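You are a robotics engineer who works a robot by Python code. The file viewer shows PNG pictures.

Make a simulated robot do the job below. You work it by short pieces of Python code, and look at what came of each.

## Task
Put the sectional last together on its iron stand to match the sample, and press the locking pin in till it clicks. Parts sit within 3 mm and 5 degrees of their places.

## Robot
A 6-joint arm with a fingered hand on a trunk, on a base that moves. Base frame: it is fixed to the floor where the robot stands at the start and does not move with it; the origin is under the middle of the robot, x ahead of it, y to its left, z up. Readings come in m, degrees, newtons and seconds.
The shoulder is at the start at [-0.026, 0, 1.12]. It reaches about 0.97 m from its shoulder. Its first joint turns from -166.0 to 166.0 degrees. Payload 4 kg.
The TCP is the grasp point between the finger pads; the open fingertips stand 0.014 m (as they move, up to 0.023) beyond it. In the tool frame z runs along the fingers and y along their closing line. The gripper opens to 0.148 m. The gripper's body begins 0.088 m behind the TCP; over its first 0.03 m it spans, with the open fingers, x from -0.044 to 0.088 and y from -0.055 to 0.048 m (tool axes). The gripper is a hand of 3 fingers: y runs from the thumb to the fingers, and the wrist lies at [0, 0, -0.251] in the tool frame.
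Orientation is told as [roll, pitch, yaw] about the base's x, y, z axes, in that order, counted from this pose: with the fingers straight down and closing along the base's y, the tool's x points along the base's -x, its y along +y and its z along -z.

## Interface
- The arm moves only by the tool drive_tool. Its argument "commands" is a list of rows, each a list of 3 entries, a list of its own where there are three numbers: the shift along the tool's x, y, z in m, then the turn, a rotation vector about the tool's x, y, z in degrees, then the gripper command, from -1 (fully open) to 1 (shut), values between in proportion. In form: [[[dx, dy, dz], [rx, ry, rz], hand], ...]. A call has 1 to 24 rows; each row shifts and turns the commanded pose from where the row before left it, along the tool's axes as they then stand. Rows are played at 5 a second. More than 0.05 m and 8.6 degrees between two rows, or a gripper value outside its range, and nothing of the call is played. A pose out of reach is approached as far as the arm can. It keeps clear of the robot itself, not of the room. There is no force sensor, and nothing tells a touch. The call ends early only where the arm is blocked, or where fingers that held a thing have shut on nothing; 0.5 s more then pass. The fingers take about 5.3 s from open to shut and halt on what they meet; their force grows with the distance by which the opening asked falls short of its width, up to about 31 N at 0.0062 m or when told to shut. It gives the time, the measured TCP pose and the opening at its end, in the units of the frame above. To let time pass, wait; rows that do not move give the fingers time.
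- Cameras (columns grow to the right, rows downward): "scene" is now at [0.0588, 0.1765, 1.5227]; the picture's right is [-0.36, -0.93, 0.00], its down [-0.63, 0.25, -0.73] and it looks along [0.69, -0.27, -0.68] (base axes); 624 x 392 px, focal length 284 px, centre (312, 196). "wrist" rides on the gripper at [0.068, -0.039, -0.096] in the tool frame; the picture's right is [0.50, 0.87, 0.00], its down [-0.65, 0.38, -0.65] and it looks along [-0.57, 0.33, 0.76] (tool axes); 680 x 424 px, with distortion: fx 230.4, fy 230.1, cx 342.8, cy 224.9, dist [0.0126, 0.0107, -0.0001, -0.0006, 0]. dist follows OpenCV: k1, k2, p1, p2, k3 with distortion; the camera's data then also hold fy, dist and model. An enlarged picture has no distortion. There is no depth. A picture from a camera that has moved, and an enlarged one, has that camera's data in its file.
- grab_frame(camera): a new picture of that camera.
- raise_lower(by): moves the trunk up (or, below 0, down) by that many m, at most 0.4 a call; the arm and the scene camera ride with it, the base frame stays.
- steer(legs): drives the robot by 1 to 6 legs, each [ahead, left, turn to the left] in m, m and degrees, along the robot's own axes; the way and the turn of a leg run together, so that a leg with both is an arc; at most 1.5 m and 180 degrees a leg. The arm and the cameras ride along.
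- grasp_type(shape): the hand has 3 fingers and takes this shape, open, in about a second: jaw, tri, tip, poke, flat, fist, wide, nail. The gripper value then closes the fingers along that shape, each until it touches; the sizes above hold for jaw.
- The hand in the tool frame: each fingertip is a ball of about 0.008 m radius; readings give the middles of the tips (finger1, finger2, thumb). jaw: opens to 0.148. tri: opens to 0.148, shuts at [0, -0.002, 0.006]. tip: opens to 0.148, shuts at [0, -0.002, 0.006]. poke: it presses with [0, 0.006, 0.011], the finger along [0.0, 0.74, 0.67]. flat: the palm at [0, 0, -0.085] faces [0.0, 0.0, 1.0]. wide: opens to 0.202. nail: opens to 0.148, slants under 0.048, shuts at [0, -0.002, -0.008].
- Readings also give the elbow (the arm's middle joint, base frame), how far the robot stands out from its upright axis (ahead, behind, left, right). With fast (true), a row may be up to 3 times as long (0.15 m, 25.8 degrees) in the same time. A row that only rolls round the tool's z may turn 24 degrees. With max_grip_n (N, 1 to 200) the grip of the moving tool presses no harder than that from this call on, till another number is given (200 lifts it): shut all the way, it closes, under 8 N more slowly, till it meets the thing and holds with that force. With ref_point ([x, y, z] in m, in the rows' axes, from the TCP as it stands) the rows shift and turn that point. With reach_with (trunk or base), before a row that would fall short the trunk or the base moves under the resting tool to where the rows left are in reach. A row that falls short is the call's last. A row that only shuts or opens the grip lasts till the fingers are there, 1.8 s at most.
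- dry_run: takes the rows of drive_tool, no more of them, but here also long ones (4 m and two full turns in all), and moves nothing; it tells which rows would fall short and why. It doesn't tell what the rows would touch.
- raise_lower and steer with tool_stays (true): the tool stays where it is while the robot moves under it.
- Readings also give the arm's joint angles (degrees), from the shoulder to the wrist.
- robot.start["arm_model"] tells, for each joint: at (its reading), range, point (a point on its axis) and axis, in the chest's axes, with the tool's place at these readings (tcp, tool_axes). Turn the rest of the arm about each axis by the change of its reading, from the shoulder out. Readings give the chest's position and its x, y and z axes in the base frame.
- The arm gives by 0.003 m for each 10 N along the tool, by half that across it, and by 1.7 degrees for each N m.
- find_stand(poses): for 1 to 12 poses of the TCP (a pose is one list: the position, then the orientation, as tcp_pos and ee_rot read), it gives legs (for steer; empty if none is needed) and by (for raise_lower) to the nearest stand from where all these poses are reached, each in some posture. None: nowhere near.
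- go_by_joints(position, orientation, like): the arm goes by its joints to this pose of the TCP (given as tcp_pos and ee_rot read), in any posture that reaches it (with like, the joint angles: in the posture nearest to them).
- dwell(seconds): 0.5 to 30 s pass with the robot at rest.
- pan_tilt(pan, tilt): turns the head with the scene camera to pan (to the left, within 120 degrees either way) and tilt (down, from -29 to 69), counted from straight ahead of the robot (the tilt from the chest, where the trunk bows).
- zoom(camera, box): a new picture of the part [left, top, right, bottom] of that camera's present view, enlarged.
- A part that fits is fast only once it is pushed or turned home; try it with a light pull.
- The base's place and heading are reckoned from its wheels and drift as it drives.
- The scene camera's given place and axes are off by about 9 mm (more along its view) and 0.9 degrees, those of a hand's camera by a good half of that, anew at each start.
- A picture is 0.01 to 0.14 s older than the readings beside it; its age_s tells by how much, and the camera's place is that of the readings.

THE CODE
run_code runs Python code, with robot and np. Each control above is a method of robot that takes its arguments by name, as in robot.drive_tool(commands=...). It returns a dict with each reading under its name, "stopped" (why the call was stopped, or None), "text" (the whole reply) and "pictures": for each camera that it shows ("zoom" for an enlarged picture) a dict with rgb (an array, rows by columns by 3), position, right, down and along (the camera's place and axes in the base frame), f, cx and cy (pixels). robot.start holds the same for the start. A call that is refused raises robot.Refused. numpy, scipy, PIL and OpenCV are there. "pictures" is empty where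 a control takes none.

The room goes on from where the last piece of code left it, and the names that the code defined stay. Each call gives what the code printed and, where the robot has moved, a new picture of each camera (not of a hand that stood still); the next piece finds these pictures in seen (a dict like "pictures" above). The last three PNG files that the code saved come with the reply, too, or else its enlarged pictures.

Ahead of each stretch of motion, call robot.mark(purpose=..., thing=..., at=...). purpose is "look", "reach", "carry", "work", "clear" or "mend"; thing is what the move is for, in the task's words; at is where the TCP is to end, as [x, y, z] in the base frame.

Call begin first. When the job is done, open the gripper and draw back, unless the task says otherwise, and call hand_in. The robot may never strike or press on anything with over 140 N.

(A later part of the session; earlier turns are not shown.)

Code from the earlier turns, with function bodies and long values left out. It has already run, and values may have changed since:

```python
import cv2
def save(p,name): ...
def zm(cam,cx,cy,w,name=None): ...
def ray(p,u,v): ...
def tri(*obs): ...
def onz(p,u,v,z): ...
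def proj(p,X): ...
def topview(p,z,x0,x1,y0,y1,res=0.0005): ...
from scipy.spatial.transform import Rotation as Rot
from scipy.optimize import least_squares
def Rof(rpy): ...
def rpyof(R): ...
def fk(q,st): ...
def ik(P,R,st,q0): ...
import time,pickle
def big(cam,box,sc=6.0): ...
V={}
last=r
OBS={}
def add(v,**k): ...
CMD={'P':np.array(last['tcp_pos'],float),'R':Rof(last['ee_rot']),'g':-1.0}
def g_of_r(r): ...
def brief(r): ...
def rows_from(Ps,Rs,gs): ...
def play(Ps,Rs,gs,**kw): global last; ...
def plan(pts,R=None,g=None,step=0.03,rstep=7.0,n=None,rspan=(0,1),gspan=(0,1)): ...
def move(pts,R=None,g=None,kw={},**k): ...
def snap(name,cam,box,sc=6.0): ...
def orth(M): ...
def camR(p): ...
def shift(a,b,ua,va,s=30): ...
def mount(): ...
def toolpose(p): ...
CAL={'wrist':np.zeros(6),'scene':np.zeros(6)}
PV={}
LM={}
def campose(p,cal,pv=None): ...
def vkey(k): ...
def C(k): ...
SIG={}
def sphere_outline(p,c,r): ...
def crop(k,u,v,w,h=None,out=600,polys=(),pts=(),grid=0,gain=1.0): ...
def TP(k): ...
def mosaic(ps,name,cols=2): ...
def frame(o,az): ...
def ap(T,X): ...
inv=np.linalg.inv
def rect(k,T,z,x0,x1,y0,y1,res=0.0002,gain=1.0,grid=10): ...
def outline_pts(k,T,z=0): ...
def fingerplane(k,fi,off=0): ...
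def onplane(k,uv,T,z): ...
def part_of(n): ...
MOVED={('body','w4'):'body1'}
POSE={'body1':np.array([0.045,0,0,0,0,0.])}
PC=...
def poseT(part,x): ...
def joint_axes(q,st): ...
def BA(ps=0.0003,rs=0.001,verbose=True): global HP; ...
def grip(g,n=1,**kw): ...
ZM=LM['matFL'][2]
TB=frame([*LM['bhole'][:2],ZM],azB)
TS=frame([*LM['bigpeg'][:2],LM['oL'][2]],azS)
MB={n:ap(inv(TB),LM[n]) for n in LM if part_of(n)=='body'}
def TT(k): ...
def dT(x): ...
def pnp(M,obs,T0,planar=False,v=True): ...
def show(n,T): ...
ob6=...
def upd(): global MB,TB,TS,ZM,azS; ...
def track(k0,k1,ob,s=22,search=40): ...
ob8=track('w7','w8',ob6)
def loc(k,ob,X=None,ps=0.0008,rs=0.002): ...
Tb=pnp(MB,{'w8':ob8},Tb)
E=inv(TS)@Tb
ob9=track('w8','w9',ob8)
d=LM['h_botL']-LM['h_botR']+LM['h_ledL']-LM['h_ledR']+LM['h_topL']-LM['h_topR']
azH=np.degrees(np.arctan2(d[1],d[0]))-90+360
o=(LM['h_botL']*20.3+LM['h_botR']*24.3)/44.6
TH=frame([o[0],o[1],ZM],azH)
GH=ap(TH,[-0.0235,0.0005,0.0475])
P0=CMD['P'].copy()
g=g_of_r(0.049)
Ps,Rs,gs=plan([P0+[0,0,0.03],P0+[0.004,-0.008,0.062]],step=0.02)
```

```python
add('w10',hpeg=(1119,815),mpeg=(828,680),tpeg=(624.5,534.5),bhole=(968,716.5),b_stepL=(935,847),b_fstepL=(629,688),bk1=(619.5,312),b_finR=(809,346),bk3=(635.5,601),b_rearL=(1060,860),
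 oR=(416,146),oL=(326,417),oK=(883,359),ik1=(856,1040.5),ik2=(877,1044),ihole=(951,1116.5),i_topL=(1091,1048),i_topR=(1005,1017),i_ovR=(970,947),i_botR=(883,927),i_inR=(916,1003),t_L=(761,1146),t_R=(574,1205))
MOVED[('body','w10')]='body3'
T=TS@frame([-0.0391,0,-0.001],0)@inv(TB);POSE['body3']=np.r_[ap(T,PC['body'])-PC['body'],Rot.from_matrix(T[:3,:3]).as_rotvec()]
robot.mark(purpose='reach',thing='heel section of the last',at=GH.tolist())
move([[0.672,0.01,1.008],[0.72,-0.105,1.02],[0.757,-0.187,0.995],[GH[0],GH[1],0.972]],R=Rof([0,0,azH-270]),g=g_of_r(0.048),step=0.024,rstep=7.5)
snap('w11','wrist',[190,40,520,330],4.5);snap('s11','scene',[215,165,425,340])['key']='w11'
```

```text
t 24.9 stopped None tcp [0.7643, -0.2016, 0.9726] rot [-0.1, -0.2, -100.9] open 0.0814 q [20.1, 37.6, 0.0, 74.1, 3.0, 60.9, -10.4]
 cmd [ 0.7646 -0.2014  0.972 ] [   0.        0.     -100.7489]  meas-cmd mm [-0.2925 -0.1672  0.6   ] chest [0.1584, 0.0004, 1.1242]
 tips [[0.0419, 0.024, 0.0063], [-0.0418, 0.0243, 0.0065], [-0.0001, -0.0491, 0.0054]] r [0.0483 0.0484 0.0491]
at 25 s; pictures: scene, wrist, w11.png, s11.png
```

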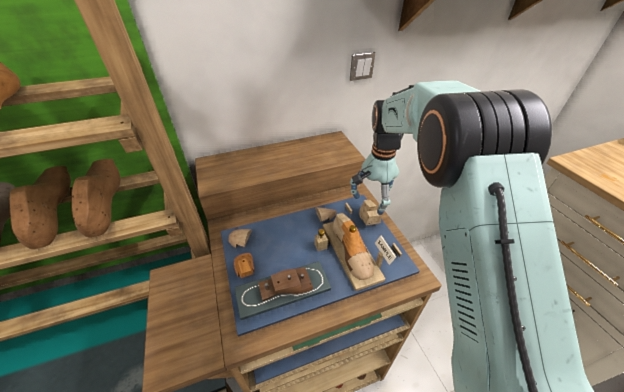

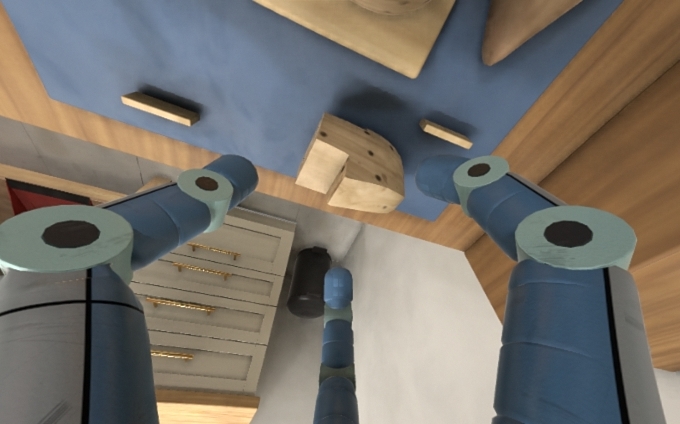

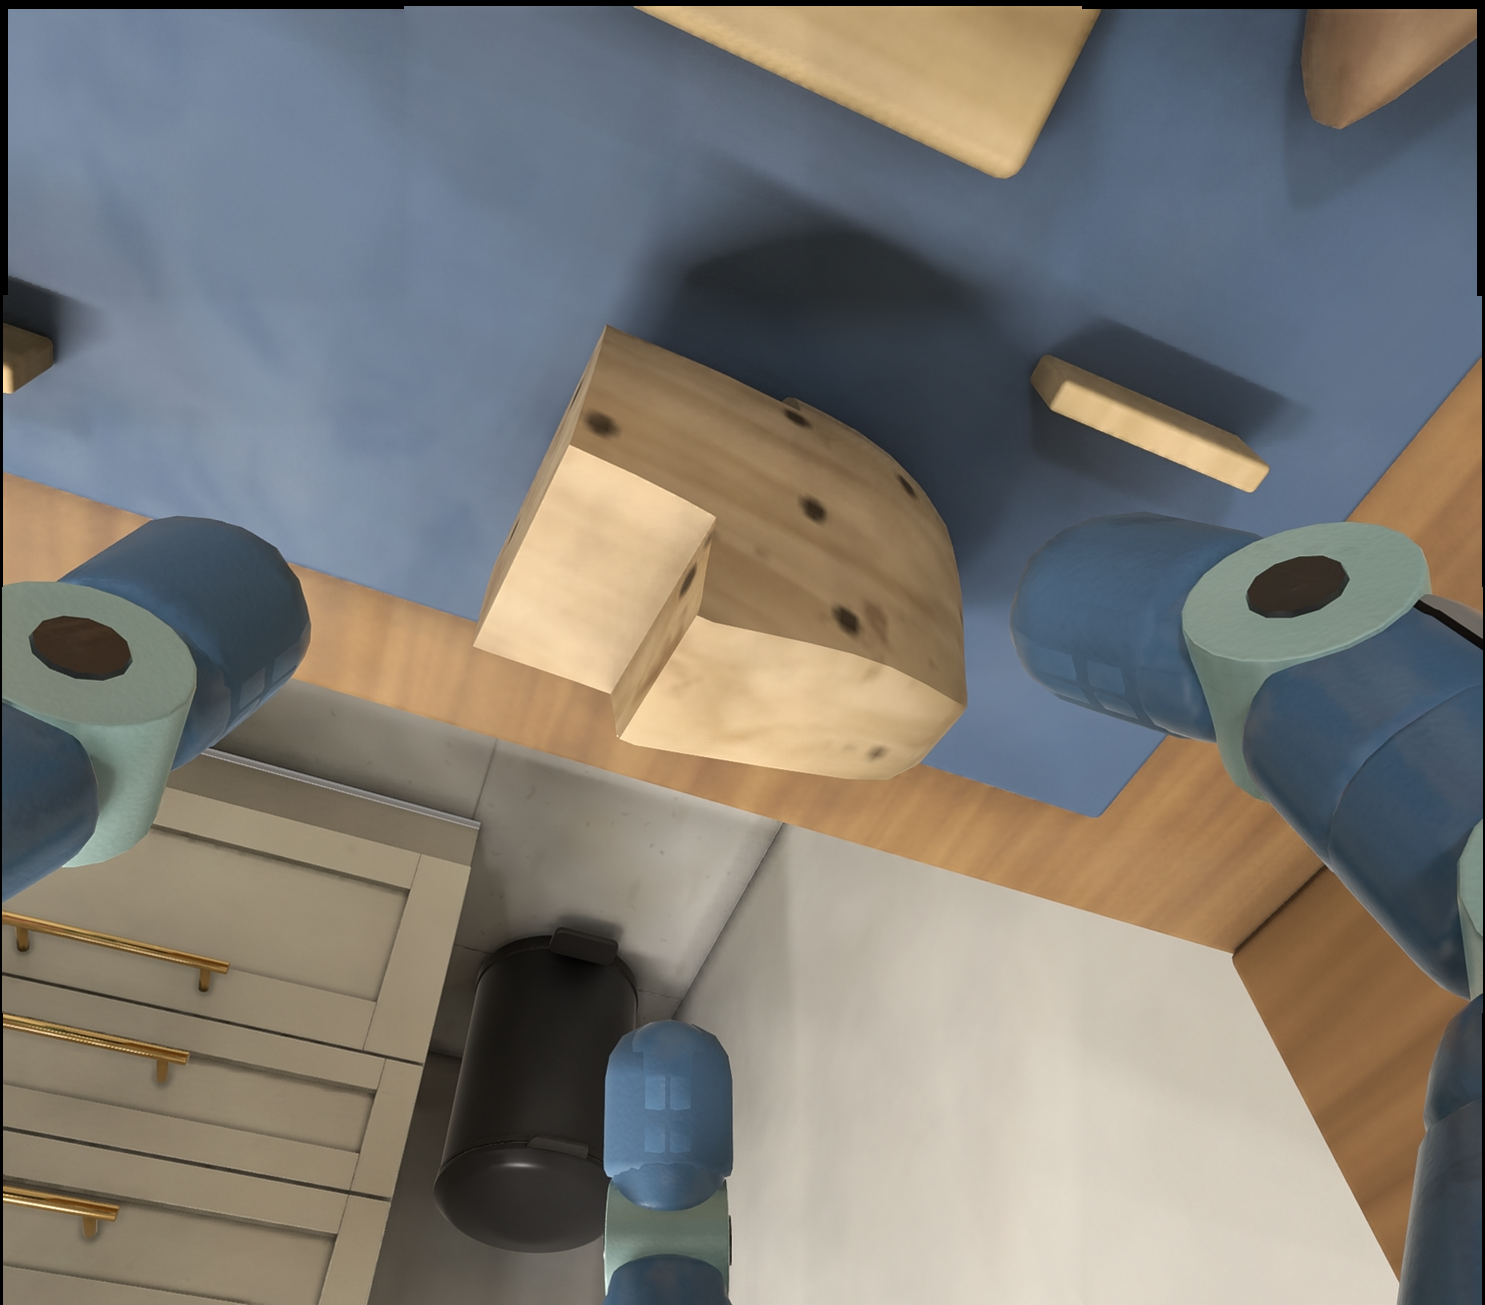

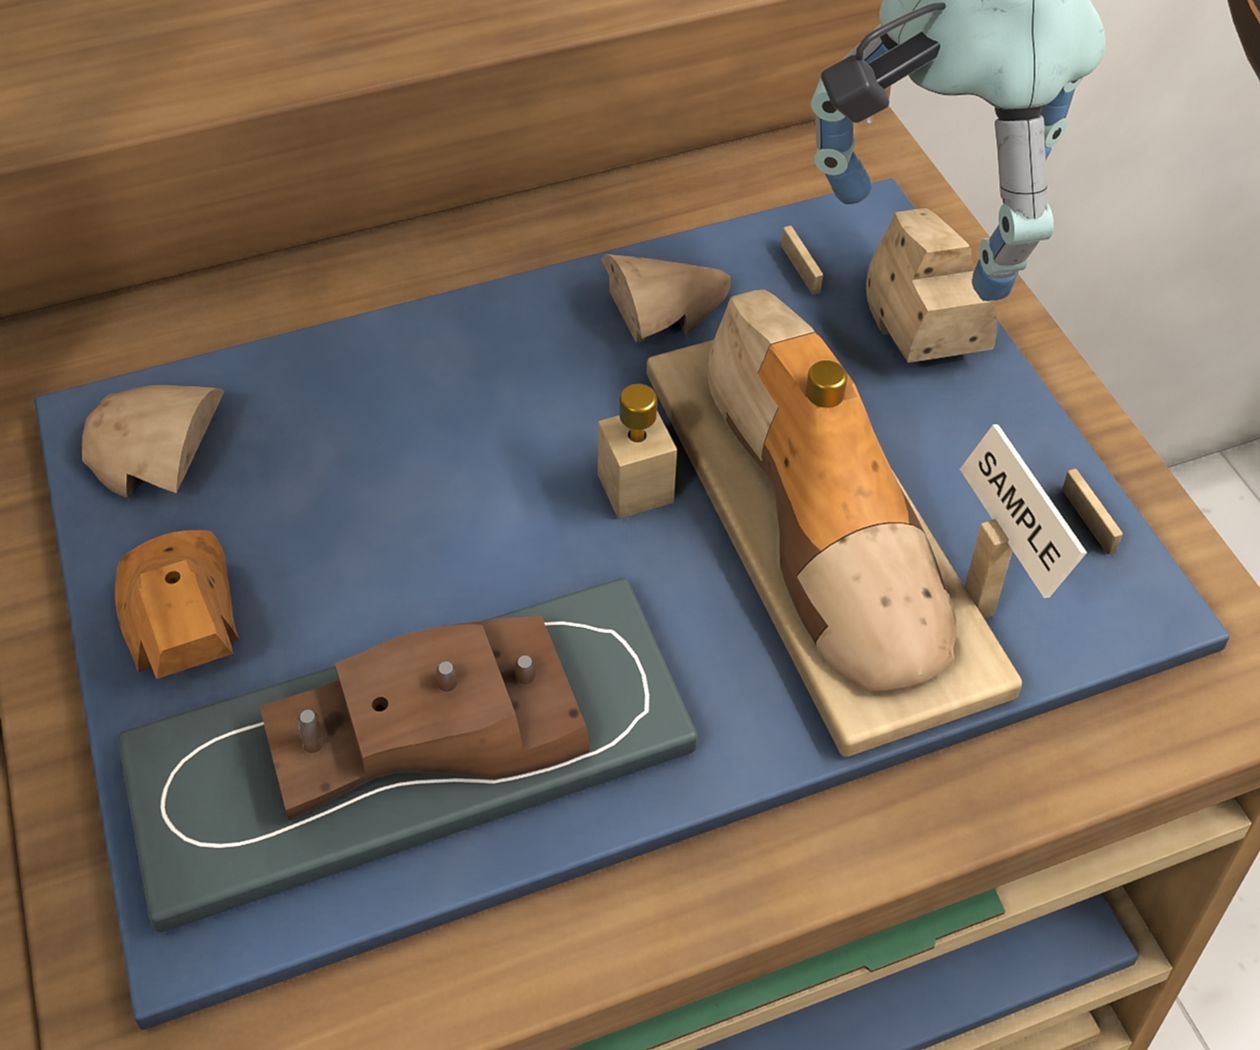

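```python
add('w11',h_botR=(608,325),h_ledR=(569,445),h_ledL=(473,645),h_inR=(716,517),h_inL=(611,695),h_topR=(696,615),h_topL=(618,738),hk4=(601,424),hk5=(813,509),hk6=(847,620),hk7=(796,417),hk8=(907,486),hk9=(877,752),matBR=(1101,818))
add('w3b',hk6=(256,143),hk5=(399,130),hk7=(526,131),hk8=(490,231),hk9=(97,141))
add('s1',hk4=(917,205),hk5=(893,163),hk6=(902,122));add('w2',hk9=(151,764))
for v in('w1','w2'): OBS['h_inR'].pop(v)
add('s11',hpeg=(307,717),mpeg=(446.5,668),tpeg=(525,662),bhole=(380,704),bk1=(573,713.5),b_stepL=(336,663),b_stepR=(361,757),b_rearL=(261,705),b_rearR=(286,810),b_fstepL=(483,624))
add('s11',**track('s1','s11',{n:OBS[n]['s1'] for n in('oL','oR','k1','k3','ihole','hk2','hk3','hk5','t_L','t_R','matFL','matFR')},s=14,search=6))
MOVED[('body','w11')]='body3'
for n in('hk5','hk6','hk7','hk8','hk9'): SIG[n]=1.5
t=time.time();BA(ps=0.0005);upd();print(time.time()-t)
TB3=poseT('body',POSE['body3'])@TB;show('body in stand',inv(TS)@TB3)
def updH():
    global TH,MH,azH
    d=LM['h_botL']-LM['h_botR']+LM['h_ledL']-LM['h_ledR']+LM['h_topL']-LM['h_topR']+LM['h_inL']-LM['h_inR'];azH=np.degrees(np.arctan2(d[1],d[0]))-90+360
    o=(LM['h_botL']*20.3+LM['h_botR']*24.3)/44.6;TH=frame([o[0],o[1],ZM],azH)
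    MH={n:ap(inv(TH),LM[n]) for n in LM if part_of(n)=='heel'}
updH();print(azH,TH[:3,3])
for n in MH: print(n,np.round(MH[n]*1000,1))
mosaic([rect(k,TH,z,-0.09,0.01,-0.04,0.04,0.0002) for z in(0.0697,0.016) for k in('w11','w2','w1')],'a.png',3)
```

```text
s1  rms 1.27 [('b_rearR', [3.2, 0.5]), ('h_ledR', [2.7, -1.3]), ('hk4', [6.5, -0.5]), ('hk5', [0.9, -4.5])]
w1  rms 0.89 [('matFR', [0.4, 3.0])]
w2  rms 0.93 [('b_stepR', [2.9, -0.1]), ('pb3', [-0.6, 2.9]), ('i_inR', [-3.4, 2.3])]
w3  rms 0.85 [('oK', [1.0, 3.8])]
s7 body2 rms 1.01 [('bk2', [-0.3, 3.2])]
w7  rms 0.77 [('i_topR', [0.1, 2.6])]
w10  rms 1.33 [('i_topR', [-1.1, -3.9]), ('oK', [-4.2, -2.5])]
s11  rms 1.24 [('hk5', [1.0, -4.2])]
w11  rms 0.64 [('matBR', [-2.8, -0.7])]
hand w1f 0 0 [4.6933 0.6327]
axis -0.69
axis -1.25
wrist [ 0.0031 -0.0053  0.0117 -0.0027 -0.0044 -0.0006] sd [0.0002 0.0007 0.0008 0.0012 0.0011 0.0012] tool [-0.0016  0.0045  0.0123]
scene [-0.0026 -0.0036  0.0002  0.0044  0.0007  0.0014] sd [0.0011 0.001  0.001  0.0013 0.0015 0.001 ]
[ 0.0783  0.0084 -0.0173  0.0665  0.0088 -0.0489]
w1 [ 0.1  0.   0.  -0.3 -0.3  0.1]
w10 [ 0.1 -0.3 -0.3  0.2 -1.2  0.6]
w11 [-0.3  0.   0.   0.1  0.4 -0.4]
w2 [-0.  -0.2  0.4 -0.8  0.2 -0.5]
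w3 [-0.2 -0.5 -0.6 -0.1  1.4  0.4]
w4 [ 0.3 -0.1 -1.1  0.4 -0.  -0.3]
w5 [-0.9  0.6  0.4 -0.1  0.2  0.4]
w7 [ 1.  -0.1  0.5 -0.1 -0.5 -0.3]
w8 [ 0.1  0.6 -0.7  0.2  0.  -0.1]
w9 [-0.4  0.1  0.4 -0.   0.1  0.2]
body1 [ 0.043  -0.0284  0.    ] [ 0.0135 -0.0019 -4.4323]
body2 [-0.162   0.0421  0.0374] [ 0.1015  0.1291 -7.7236]
body3 [-0.1609  0.0431  0.0137] [ 0.2216 -0.5283 -7.5117]
4.83334493637085
body in stand [-39.61   0.36  -1.94] mm [0.54 0.2  0.14] deg
169.81646592961278 [ 0.7417 -0.1968  0.8719]
hk1 [  0.  -11.   23.2]
hk2 [-0.2 12.3 26.5]
hk3 [-21.9  -8.   56.8]
h_botR [ -0.3 -20.3  16.2]
h_botL [ 0.4 24.3 17.4]
h_ledR [  0.  -15.   52.5]
h_ledL [-0.2 19.  51.8]
h_inR [-21.1 -15.8  52.6]
h_inL [-21.4  16.2  52.8]
h_topR [-21.  -10.6  70.9]
h_topL [-21.3  11.3  70.2]
hk4 [ -3.8 -14.2  37.8]
hk5 [-36.4 -18.3  38.2]
hk6 [-44.  -12.9  55.5]
hk7 [-32.  -23.4  18.5]
hk8 [-54.1 -22.7  17.9]
hk9 [-60.4   3.2  56.7]
at 25 s; pictures: a.png
```

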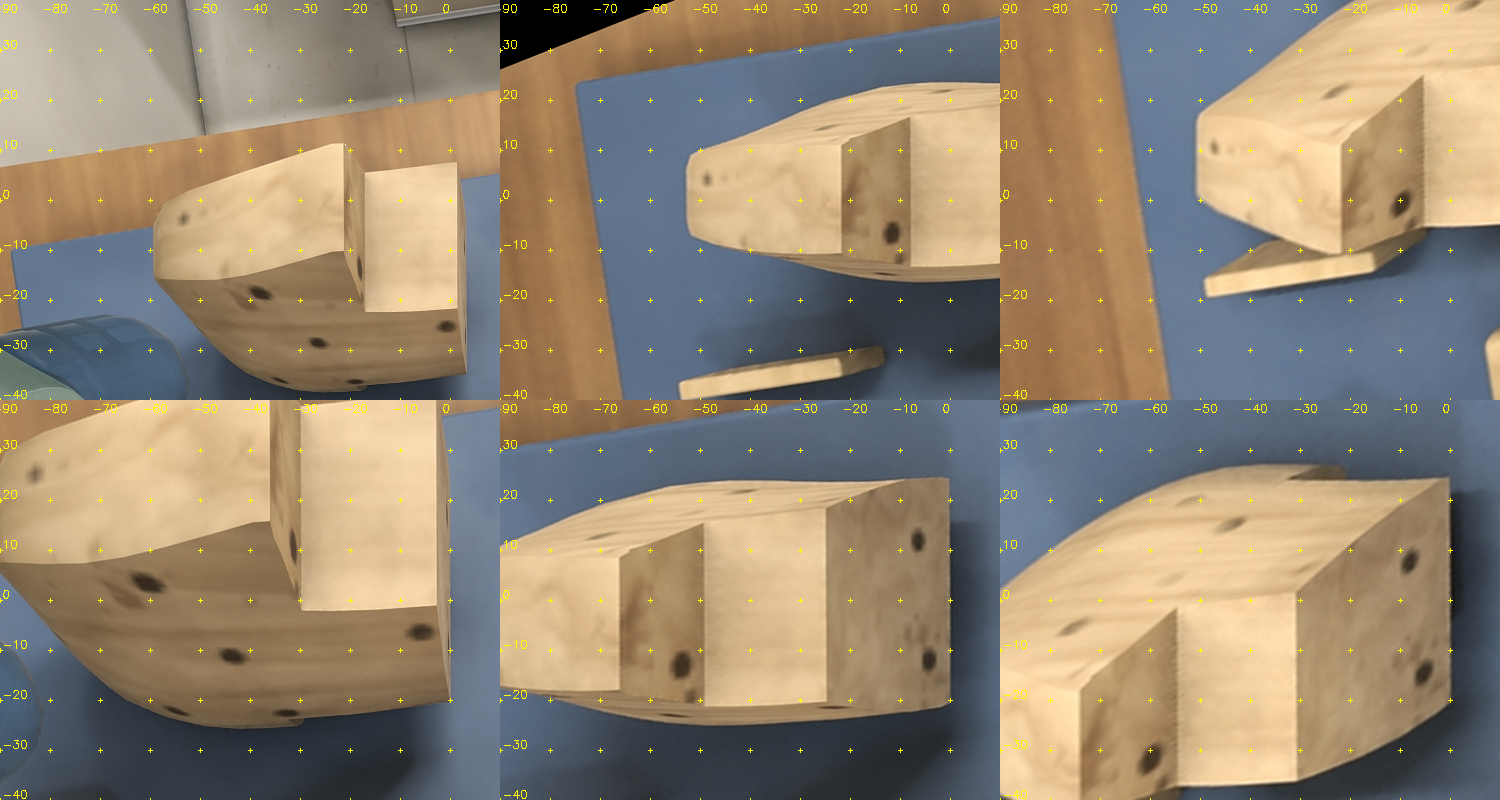

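```python
OBS['hk4'].pop('s1');OBS['hk5'].pop('s1');OBS['hk5'].pop('s11');LM.pop('hk4');SIG['oK']=2.5
GH=ap(TH,[-0.0218,0.0,0.0483]);print(GH)
move([GH+[0,0,0.03],GH],R=Rof([0,0,azH-270]),g=g_of_r(0.039),step=0.014)
snap('w12','wrist',[190,40,520,390],4);
```

```text
[ 0.7631 -0.2007  0.9202]
t 26.4 stopped None tcp [0.7638, -0.2015, 0.9215] rot [-0.2, 0.0, -100.3] open 0.0624 q [19.8, 41.2, 0.0, 76.6, 3.1, 55.0, -11.0]
 cmd [ 0.7631 -0.2007  0.9202] [   0.        0.     -100.1835]  meas-cmd mm [ 0.6805 -0.8458  1.2662] chest [0.1584, 0.0005, 1.1242]
 tips [[0.0342, 0.0198, 0.005], [-0.0329, 0.0207, 0.0054], [0.0006, -0.0391, 0.0059]] r [0.0395 0.0389 0.0391]
at 26 s; pictures: scene, wrist, w12.png
```

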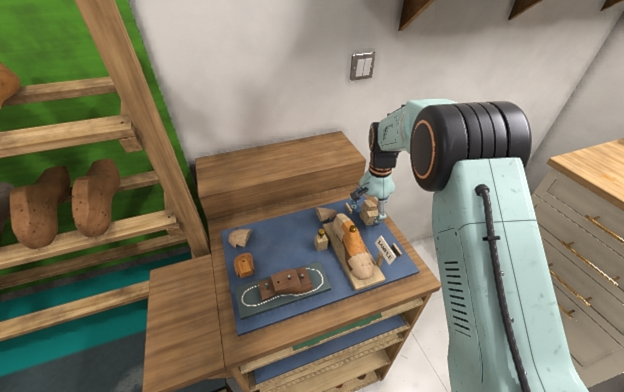

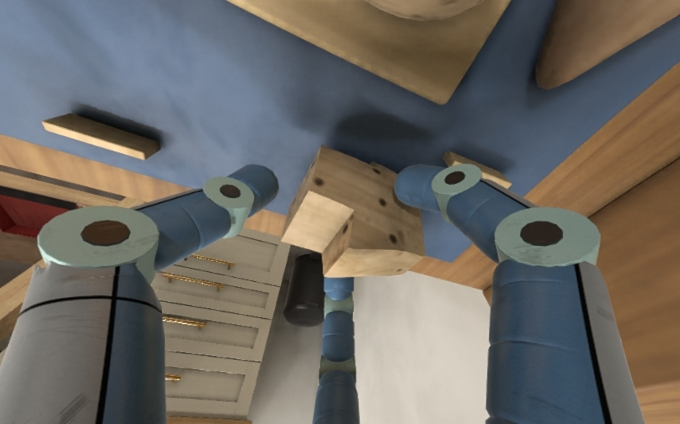

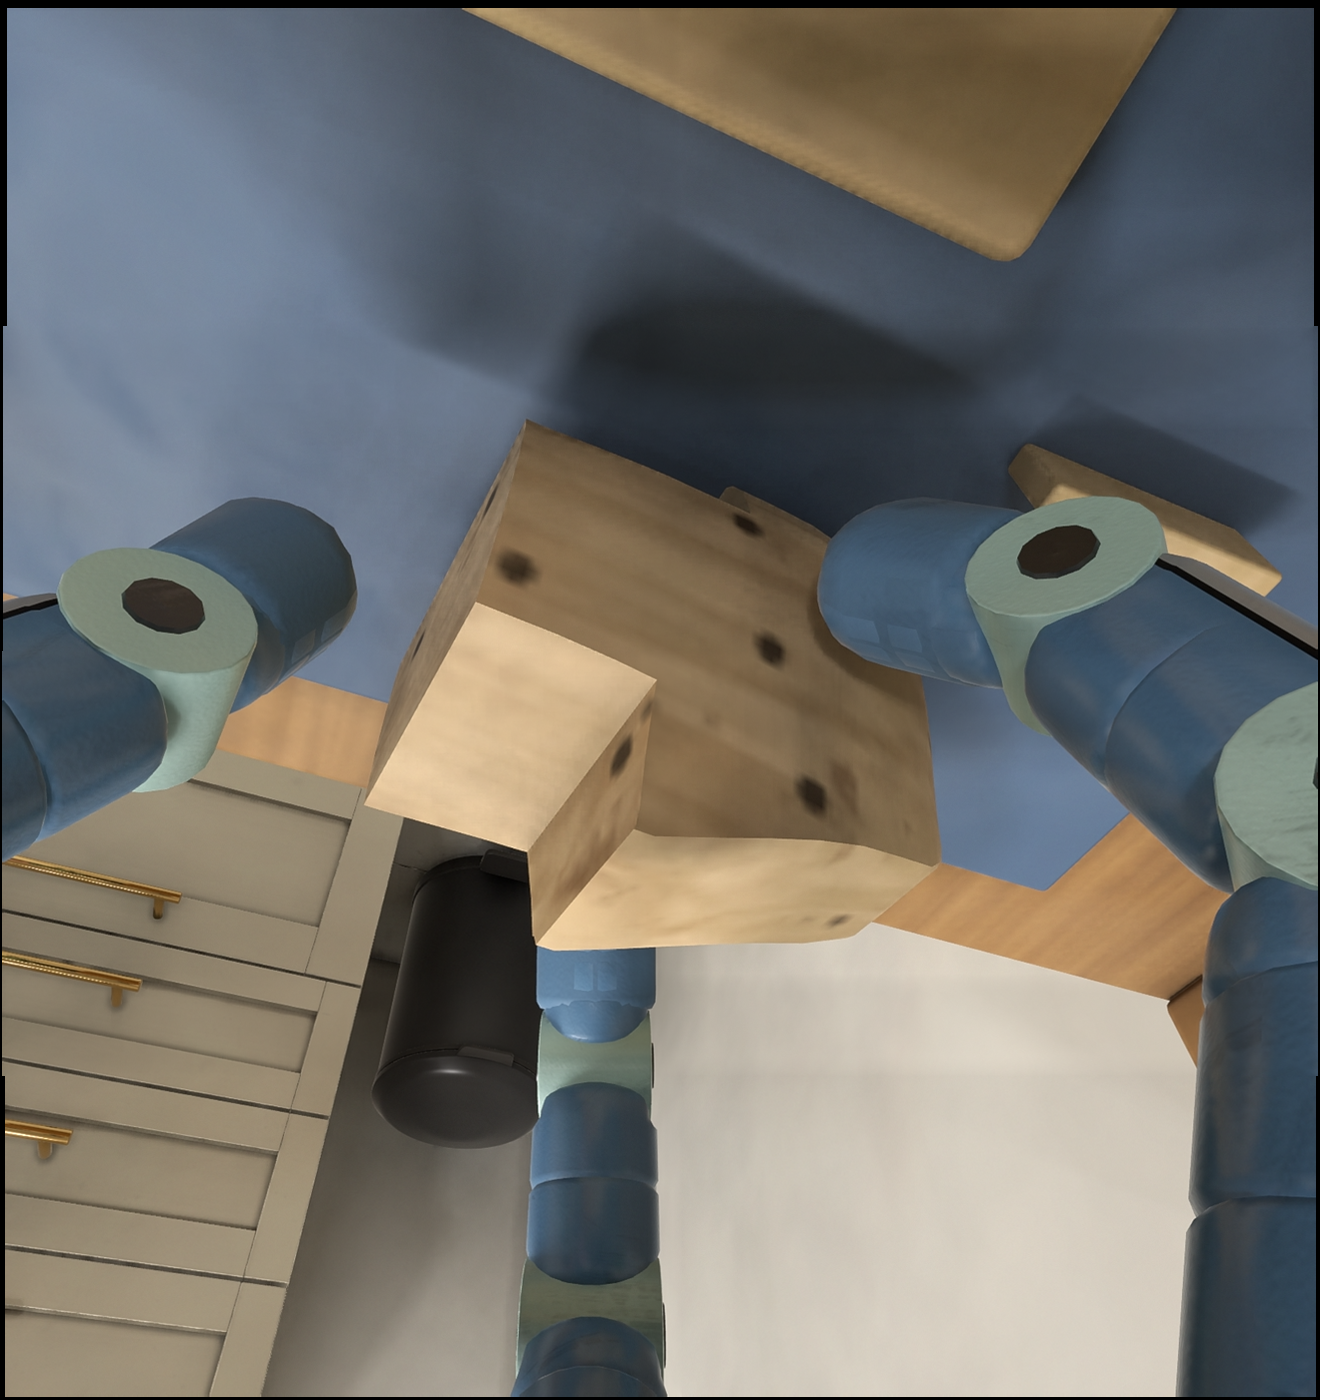

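```python
ob12=dict(h_botR=(527,419),h_ledR=(476,602),h_ledL=(364,803),h_inR=(657,681),h_inL=(528,852),h_topR=(635,829),h_topL=(533,942),hk4=(516,568),hk5=(769,649),hk6=(812,795),hk7=(747,523),hk9=(839,920))
add('w12',**ob12,matBR=(1046,891))
grip(1.0,max_grip_n=14)
snap('w13','wrist',[190,40,520,390],4)
ob13=track('w12','w13',ob12);print({n:np.round(np.subtract(ob13[n],ob12[n]),1).tolist() for n in ob13})
```

```text
t 28.1 stopped None tcp [0.764, -0.201, 0.9203] rot [-0.1, 0.0, -100.3] open 0.0392 q [19.8, 41.1, 0.0, 76.7, 3.1, 54.9, -11.1]
 cmd [ 0.7631 -0.2007  0.9202] [   0.        0.     -100.1835]  meas-cmd mm [ 0.8805 -0.3458  0.0662] chest [0.1581, 0.0006, 1.1242]
 tips [[0.0231, 0.0117, 0.0047], [-0.0237, 0.0121, 0.0048], [0.0005, -0.0252, 0.005]] r [0.0259 0.0266 0.0252]
{'h_botR': [10.0, 4.3], 'h_ledR': [19.2, 8.3], 'h_inR': [17.8, 5.7], 'h_inL': [-3.0, -1.2], 'h_topR': [22.7, 6.2], 'h_topL': [-9.1, 19.6], 'hk4': [17.0, 7.3], 'hk6': [14.9, 1.1], 'hk7': [9.2, 1.9], 'hk9': [12.3, -1.9]}
at 28 s; pictures: scene, wrist, w13.png
```

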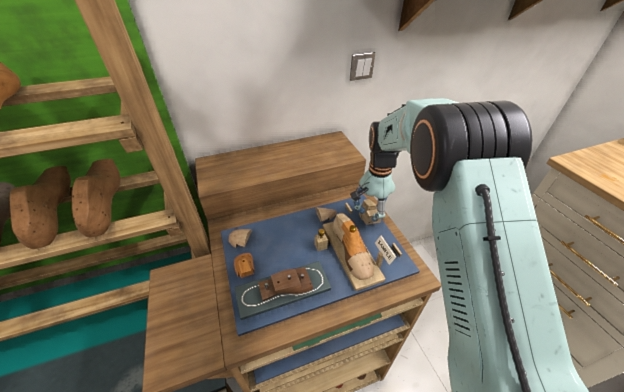

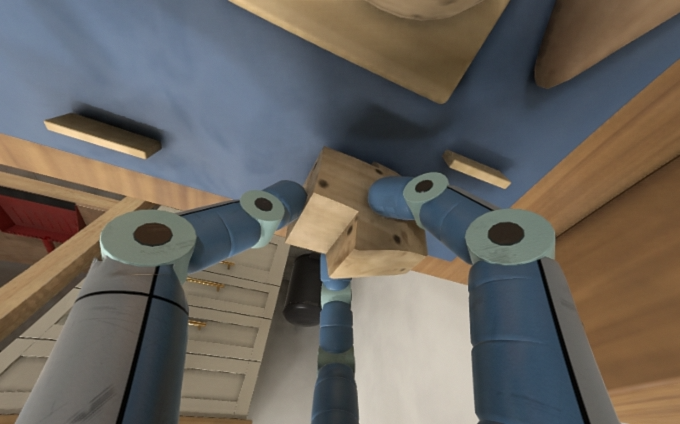

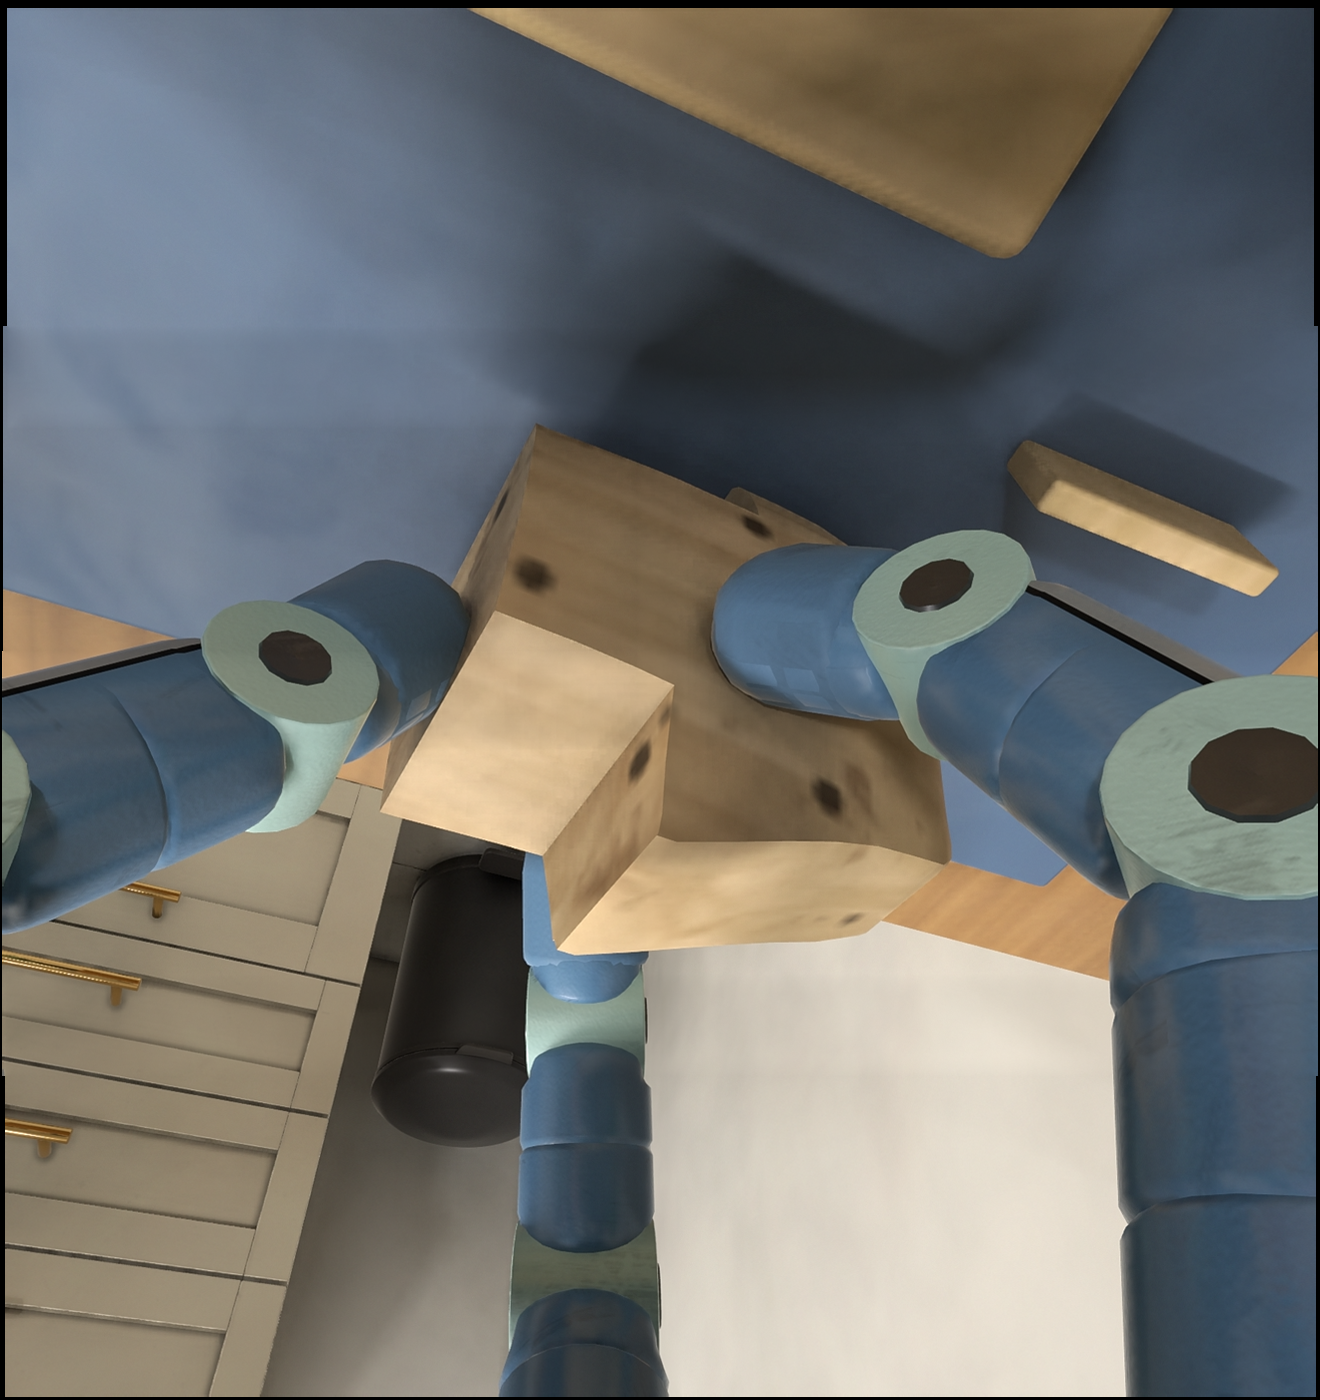

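```python
ob13.update(h_ledL=(380,811),h_inL=(543,856),h_topL=(555,950))
BA(ps=0.0005,verbose=False);upd();updH()
TB3=poseT('body',POSE['body3'])@TB
for n in MH: print(n,np.round(MH[n]*1000,1))
Th=pnp(MH,{'w13':ob13},TH);show('heel moved',inv(TH)@Th)
HH=inv(TT('w13'))@Th
def level(T): return frame(T[:3,3],np.degrees(np.arctan2(T[1,0],T[0,0])))
def bodyframe(T):
    # level frame through the pin hole, z on the stand's top
    F=level(T);F[:3,3]=ap(T,MB['bhole'])-[0,0,0.0292];return F
BF=bodyframe(TB3);show('BF in stand',inv(TS)@BF);print(ap(inv(BF)@TB3,MB['hpeg']))
THgoal=BF@frame([-0.0132,0,0],0)
Tg=THgoal@inv(HH);print(Tg[:3,3],rpyof(Tg[:3,:3]))
robot.mark(purpose='carry',thing='heel section of the last',at=Tg[:3,3].tolist())
P0=CMD['P'].copy();H=Tg[:3,3]+[0,0,0.026]
move([P0+[0,0,0.04],[0.757,-0.18,1.015],[0.735,-0.10,1.042],[0.685,0.05,1.033],H+[0.004,-0.01,0.036],H+[0,0,0.014],H],R=Tg[:3,:3],step=0.03,rspan=(0.12,0.88))
snap('w14','wrist',[190,40,520,390],4);snap('s14','scene',[215,220,340,324])['key']='w14'
```

```text
hk1 [ -0.1 -11.1  22.8]
hk2 [-0.3 12.2 26.1]
hk3 [-22.   -8.   56.4]
h_botR [ -0.2 -20.3  16. ]
h_botL [ 0.3 24.3 17. ]
h_ledR [ -0.  -15.   52.2]
h_ledL [-0.2 19.  51.6]
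h_inR [-21.1 -15.9  52.7]
h_inL [-21.4  16.2  52.4]
h_topR [-21.2 -10.6  70.4]
h_topL [-21.2  11.3  69.7]
hk5 [-35.6 -19.2  40.3]
hk6 [-43.4 -13.4  56.5]
hk7 [-31.7 -23.6  19.4]
hk8 [-53.7 -23.   18.8]
hk9 [-60.4   3.2  56.7]
hk4 [ -3.  -17.2  46.3]
pnp rms 0.65 max 1.9
heel moved [-0.1   0.09  2.25] mm [ 0.13 -1.14  0.03] deg
BF in stand [-39.64   0.12  -2.16] mm [0.   0.   0.14] deg
[-0.0287 -0.0001  0.0371]
[0.6431 0.1558 0.9333] [ 1.0759  0.0512 -1.3195]
t 33.4 stopped None tcp [0.6442, 0.1561, 0.9587] rot [1.1, 0.3, -1.5] open 0.0365 q [-18.6, 21.2, 0.0, 107.0, -1.9, 44.3, -68.6]
 cmd [0.6431 0.1558 0.9593] [ 1.0759  0.0512 -1.3195]  meas-cmd mm [ 1.1171  0.3128 -0.611 ] chest [0.1584, 0.0005, 1.1242]
 tips [[0.0216, 0.0133, 0.0045], [-0.0232, 0.0143, 0.0043], [0.0007, -0.0211, 0.0039]] r [0.0254 0.0273 0.0211]
at 33 s; pictures: scene, wrist, w14.png, s14.png
```

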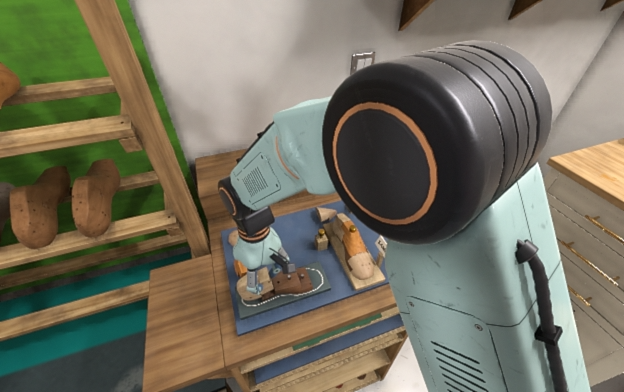

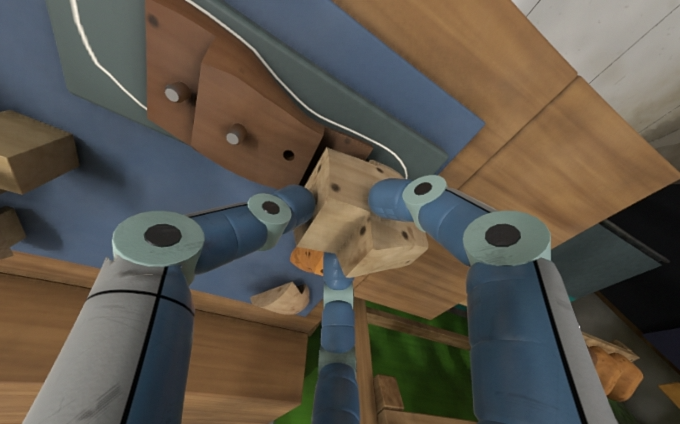

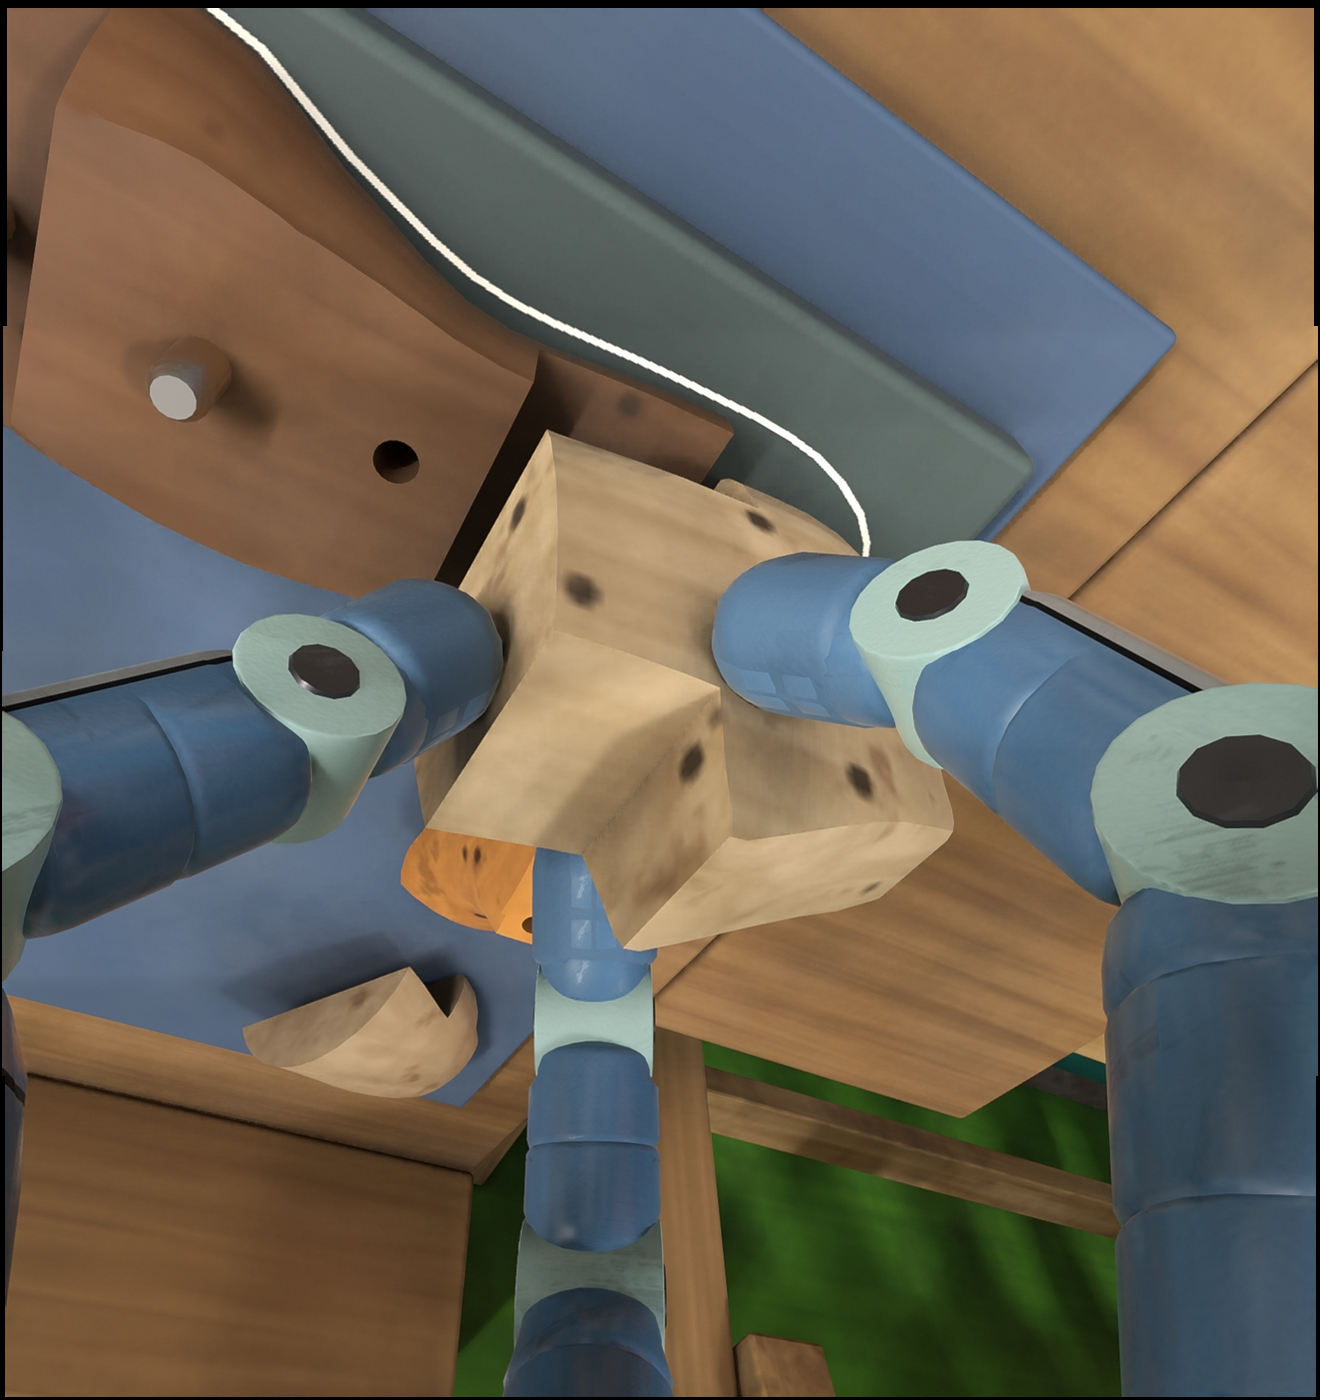

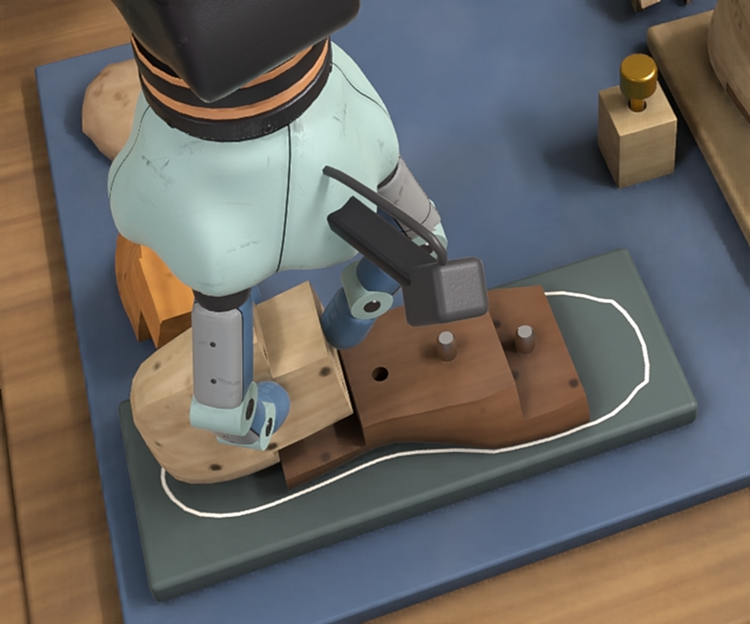

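```python
ob14=dict(h_botR=(548,430),h_ledR=(553,631),h_ledL=(426,828),h_inR=(720,688),h_inL=(583,854),h_topR=(733,838),h_topL=(624,948),hk4=(581.5,590),hk6=(859.5,780),hk7=(760,520),hk9=(872,887),hk1=(517.5,513),hk3=(692,763))
obb=dict(mpeg=(173,397),bhole=(396,461.5),bk2=(630,403.5),b_stepR=(534,380),b_rearR=(734,432),b_fstepL=(10,423),b_inR=(540,351))
obs14=dict(hk4=(324.5,371),hk7=(272,443),hk8=(215.5,467),h_ledL=(307,282),h_botR=(354,411),h_inL=(253,306))
XB={n:ap(TB3,MB[n]) for n in MB}
loc('w14',obb,XB)
Th=pnp(MH,{'w14':ob14},TT('w14')@HH);show('heel in body frame',inv(BF)@Th)
show('in hand change',inv(HH)@inv(TT('w14'))@Th)
PV[vkey('s14')]=PV[vkey('s7')]
loc('s14',track('s11','s14',{n:OBS[n]['s11'] for n in('mpeg','tpeg','bhole','bk1')},s=10,search=5),XB,0.0001,0.0003)
Th2=pnp(MH,{'w14':ob14,'s14':obs14},Th);show('both',inv(BF)@Th2)
for T in(Th,Th2): print('hole mouth',ap(inv(BF)@T,[-0.0155,0,0.0162])*1000,'lower step',ap(inv(BF)@T,[-0.0325,0,0])*1000,'back',ap(inv(BF)@T,[-0.075,0,0.002])*1000)
print('tips in heel',ap(inv(Th)@TT('w14'),np.array(last['fingertips'])+[0,0,0.0015])*1000)
```

```text
loc w14 [-0.48 -1.11  0.77  0.88 -0.52 -2.93] max res 2.9
pnp rms 1.47 max 3.2
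heel in body frame [-12.31   0.83  26.27] mm [ 1.06 -7.76 -1.33] deg
in hand change [0.99 0.35 0.76] mm [ 1.29 -7.89 -1.06] deg
loc s14 [ 0.01  0.01  0.01  0.03 -0.08  0.03] max res 0.4
pnp rms 1.52 max 3.3
both [-12.39   0.9   26.16] mm [ 1.04 -7.76 -1.28] deg
hole mouth [-29.8617   0.9354  40.2214] lower step [-44.5069   1.5741  21.8761] back [-86.877    2.5173  18.116 ]
hole mouth [-29.9337   1.0021  40.1153] lower step [-44.5811   1.6259  21.7713] back [-86.9522   2.5391  18.0153]
tips in heel [[-27.0378 -21.5594  45.9672]
 [-28.7462  23.2158  45.3789]
 [  6.6802  -0.1954  40.7511]]
at 33 s; pictures: none, as the robot has not moved
```

```python
def cmdT():
    T=np.eye(4);T[:3,:3]=CMD['R'];T[:3,3]=CMD['P'];return T
def servo(Tnow,Tgoal,pivot,zs,fr,g=None,**kw):
    """rows that take the held part from Tnow to Tgoal; zs: height of the pivot above its goal for each row, fr: share of the alignment done"""
    p0=ap(Tnow,pivot);p1=ap(Tgoal,pivot);rv=Rot.from_matrix(Tgoal[:3,:3]@Tnow[:3,:3].T).as_rotvec();Ps=[];Rs=[]
    for z,f in zip(zs,fr):
        R=Rot.from_rotvec(rv*f).as_matrix();p=p0+(p1-p0)*f;p[2]=p1[2]+z
        Ps.append(p+R@(CMD['P']-p0));Rs.append(R@CMD['R'])
    return play(Ps,Rs,[CMD['g'] if g is None else g]*len(Ps),**kw)
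PIV=[-0.0155,0,0.0162]
servo(Th2,THgoal,PIV,[0.024,0.024,0.0235,0.022,0.019,0.016],[0.3,0.75,1,1,1,1])
snap('w15','wrist',[190,40,520,390],4);
```

```text
t 35.1 stopped None tcp [0.6448, 0.1487, 0.9522] rot [8.8, 0.9, -0.1] open 0.037 q [-13.9, 21.1, 0.0, 109.3, 10.3, 41.3, -83.8]
 cmd [0.6425 0.15   0.9514] [ 8.8543  0.9348 -0.0394]  meas-cmd mm [ 2.2793 -1.2697  0.797 ] chest [0.1584, 0.0005, 1.1242]
 tips [[0.0216, 0.0133, 0.0045], [-0.0236, 0.0126, 0.0045], [0.0007, -0.0211, 0.0039]] r [0.0254 0.0268 0.0211]
at 35 s; pictures: scene, wrist, w15.png
```

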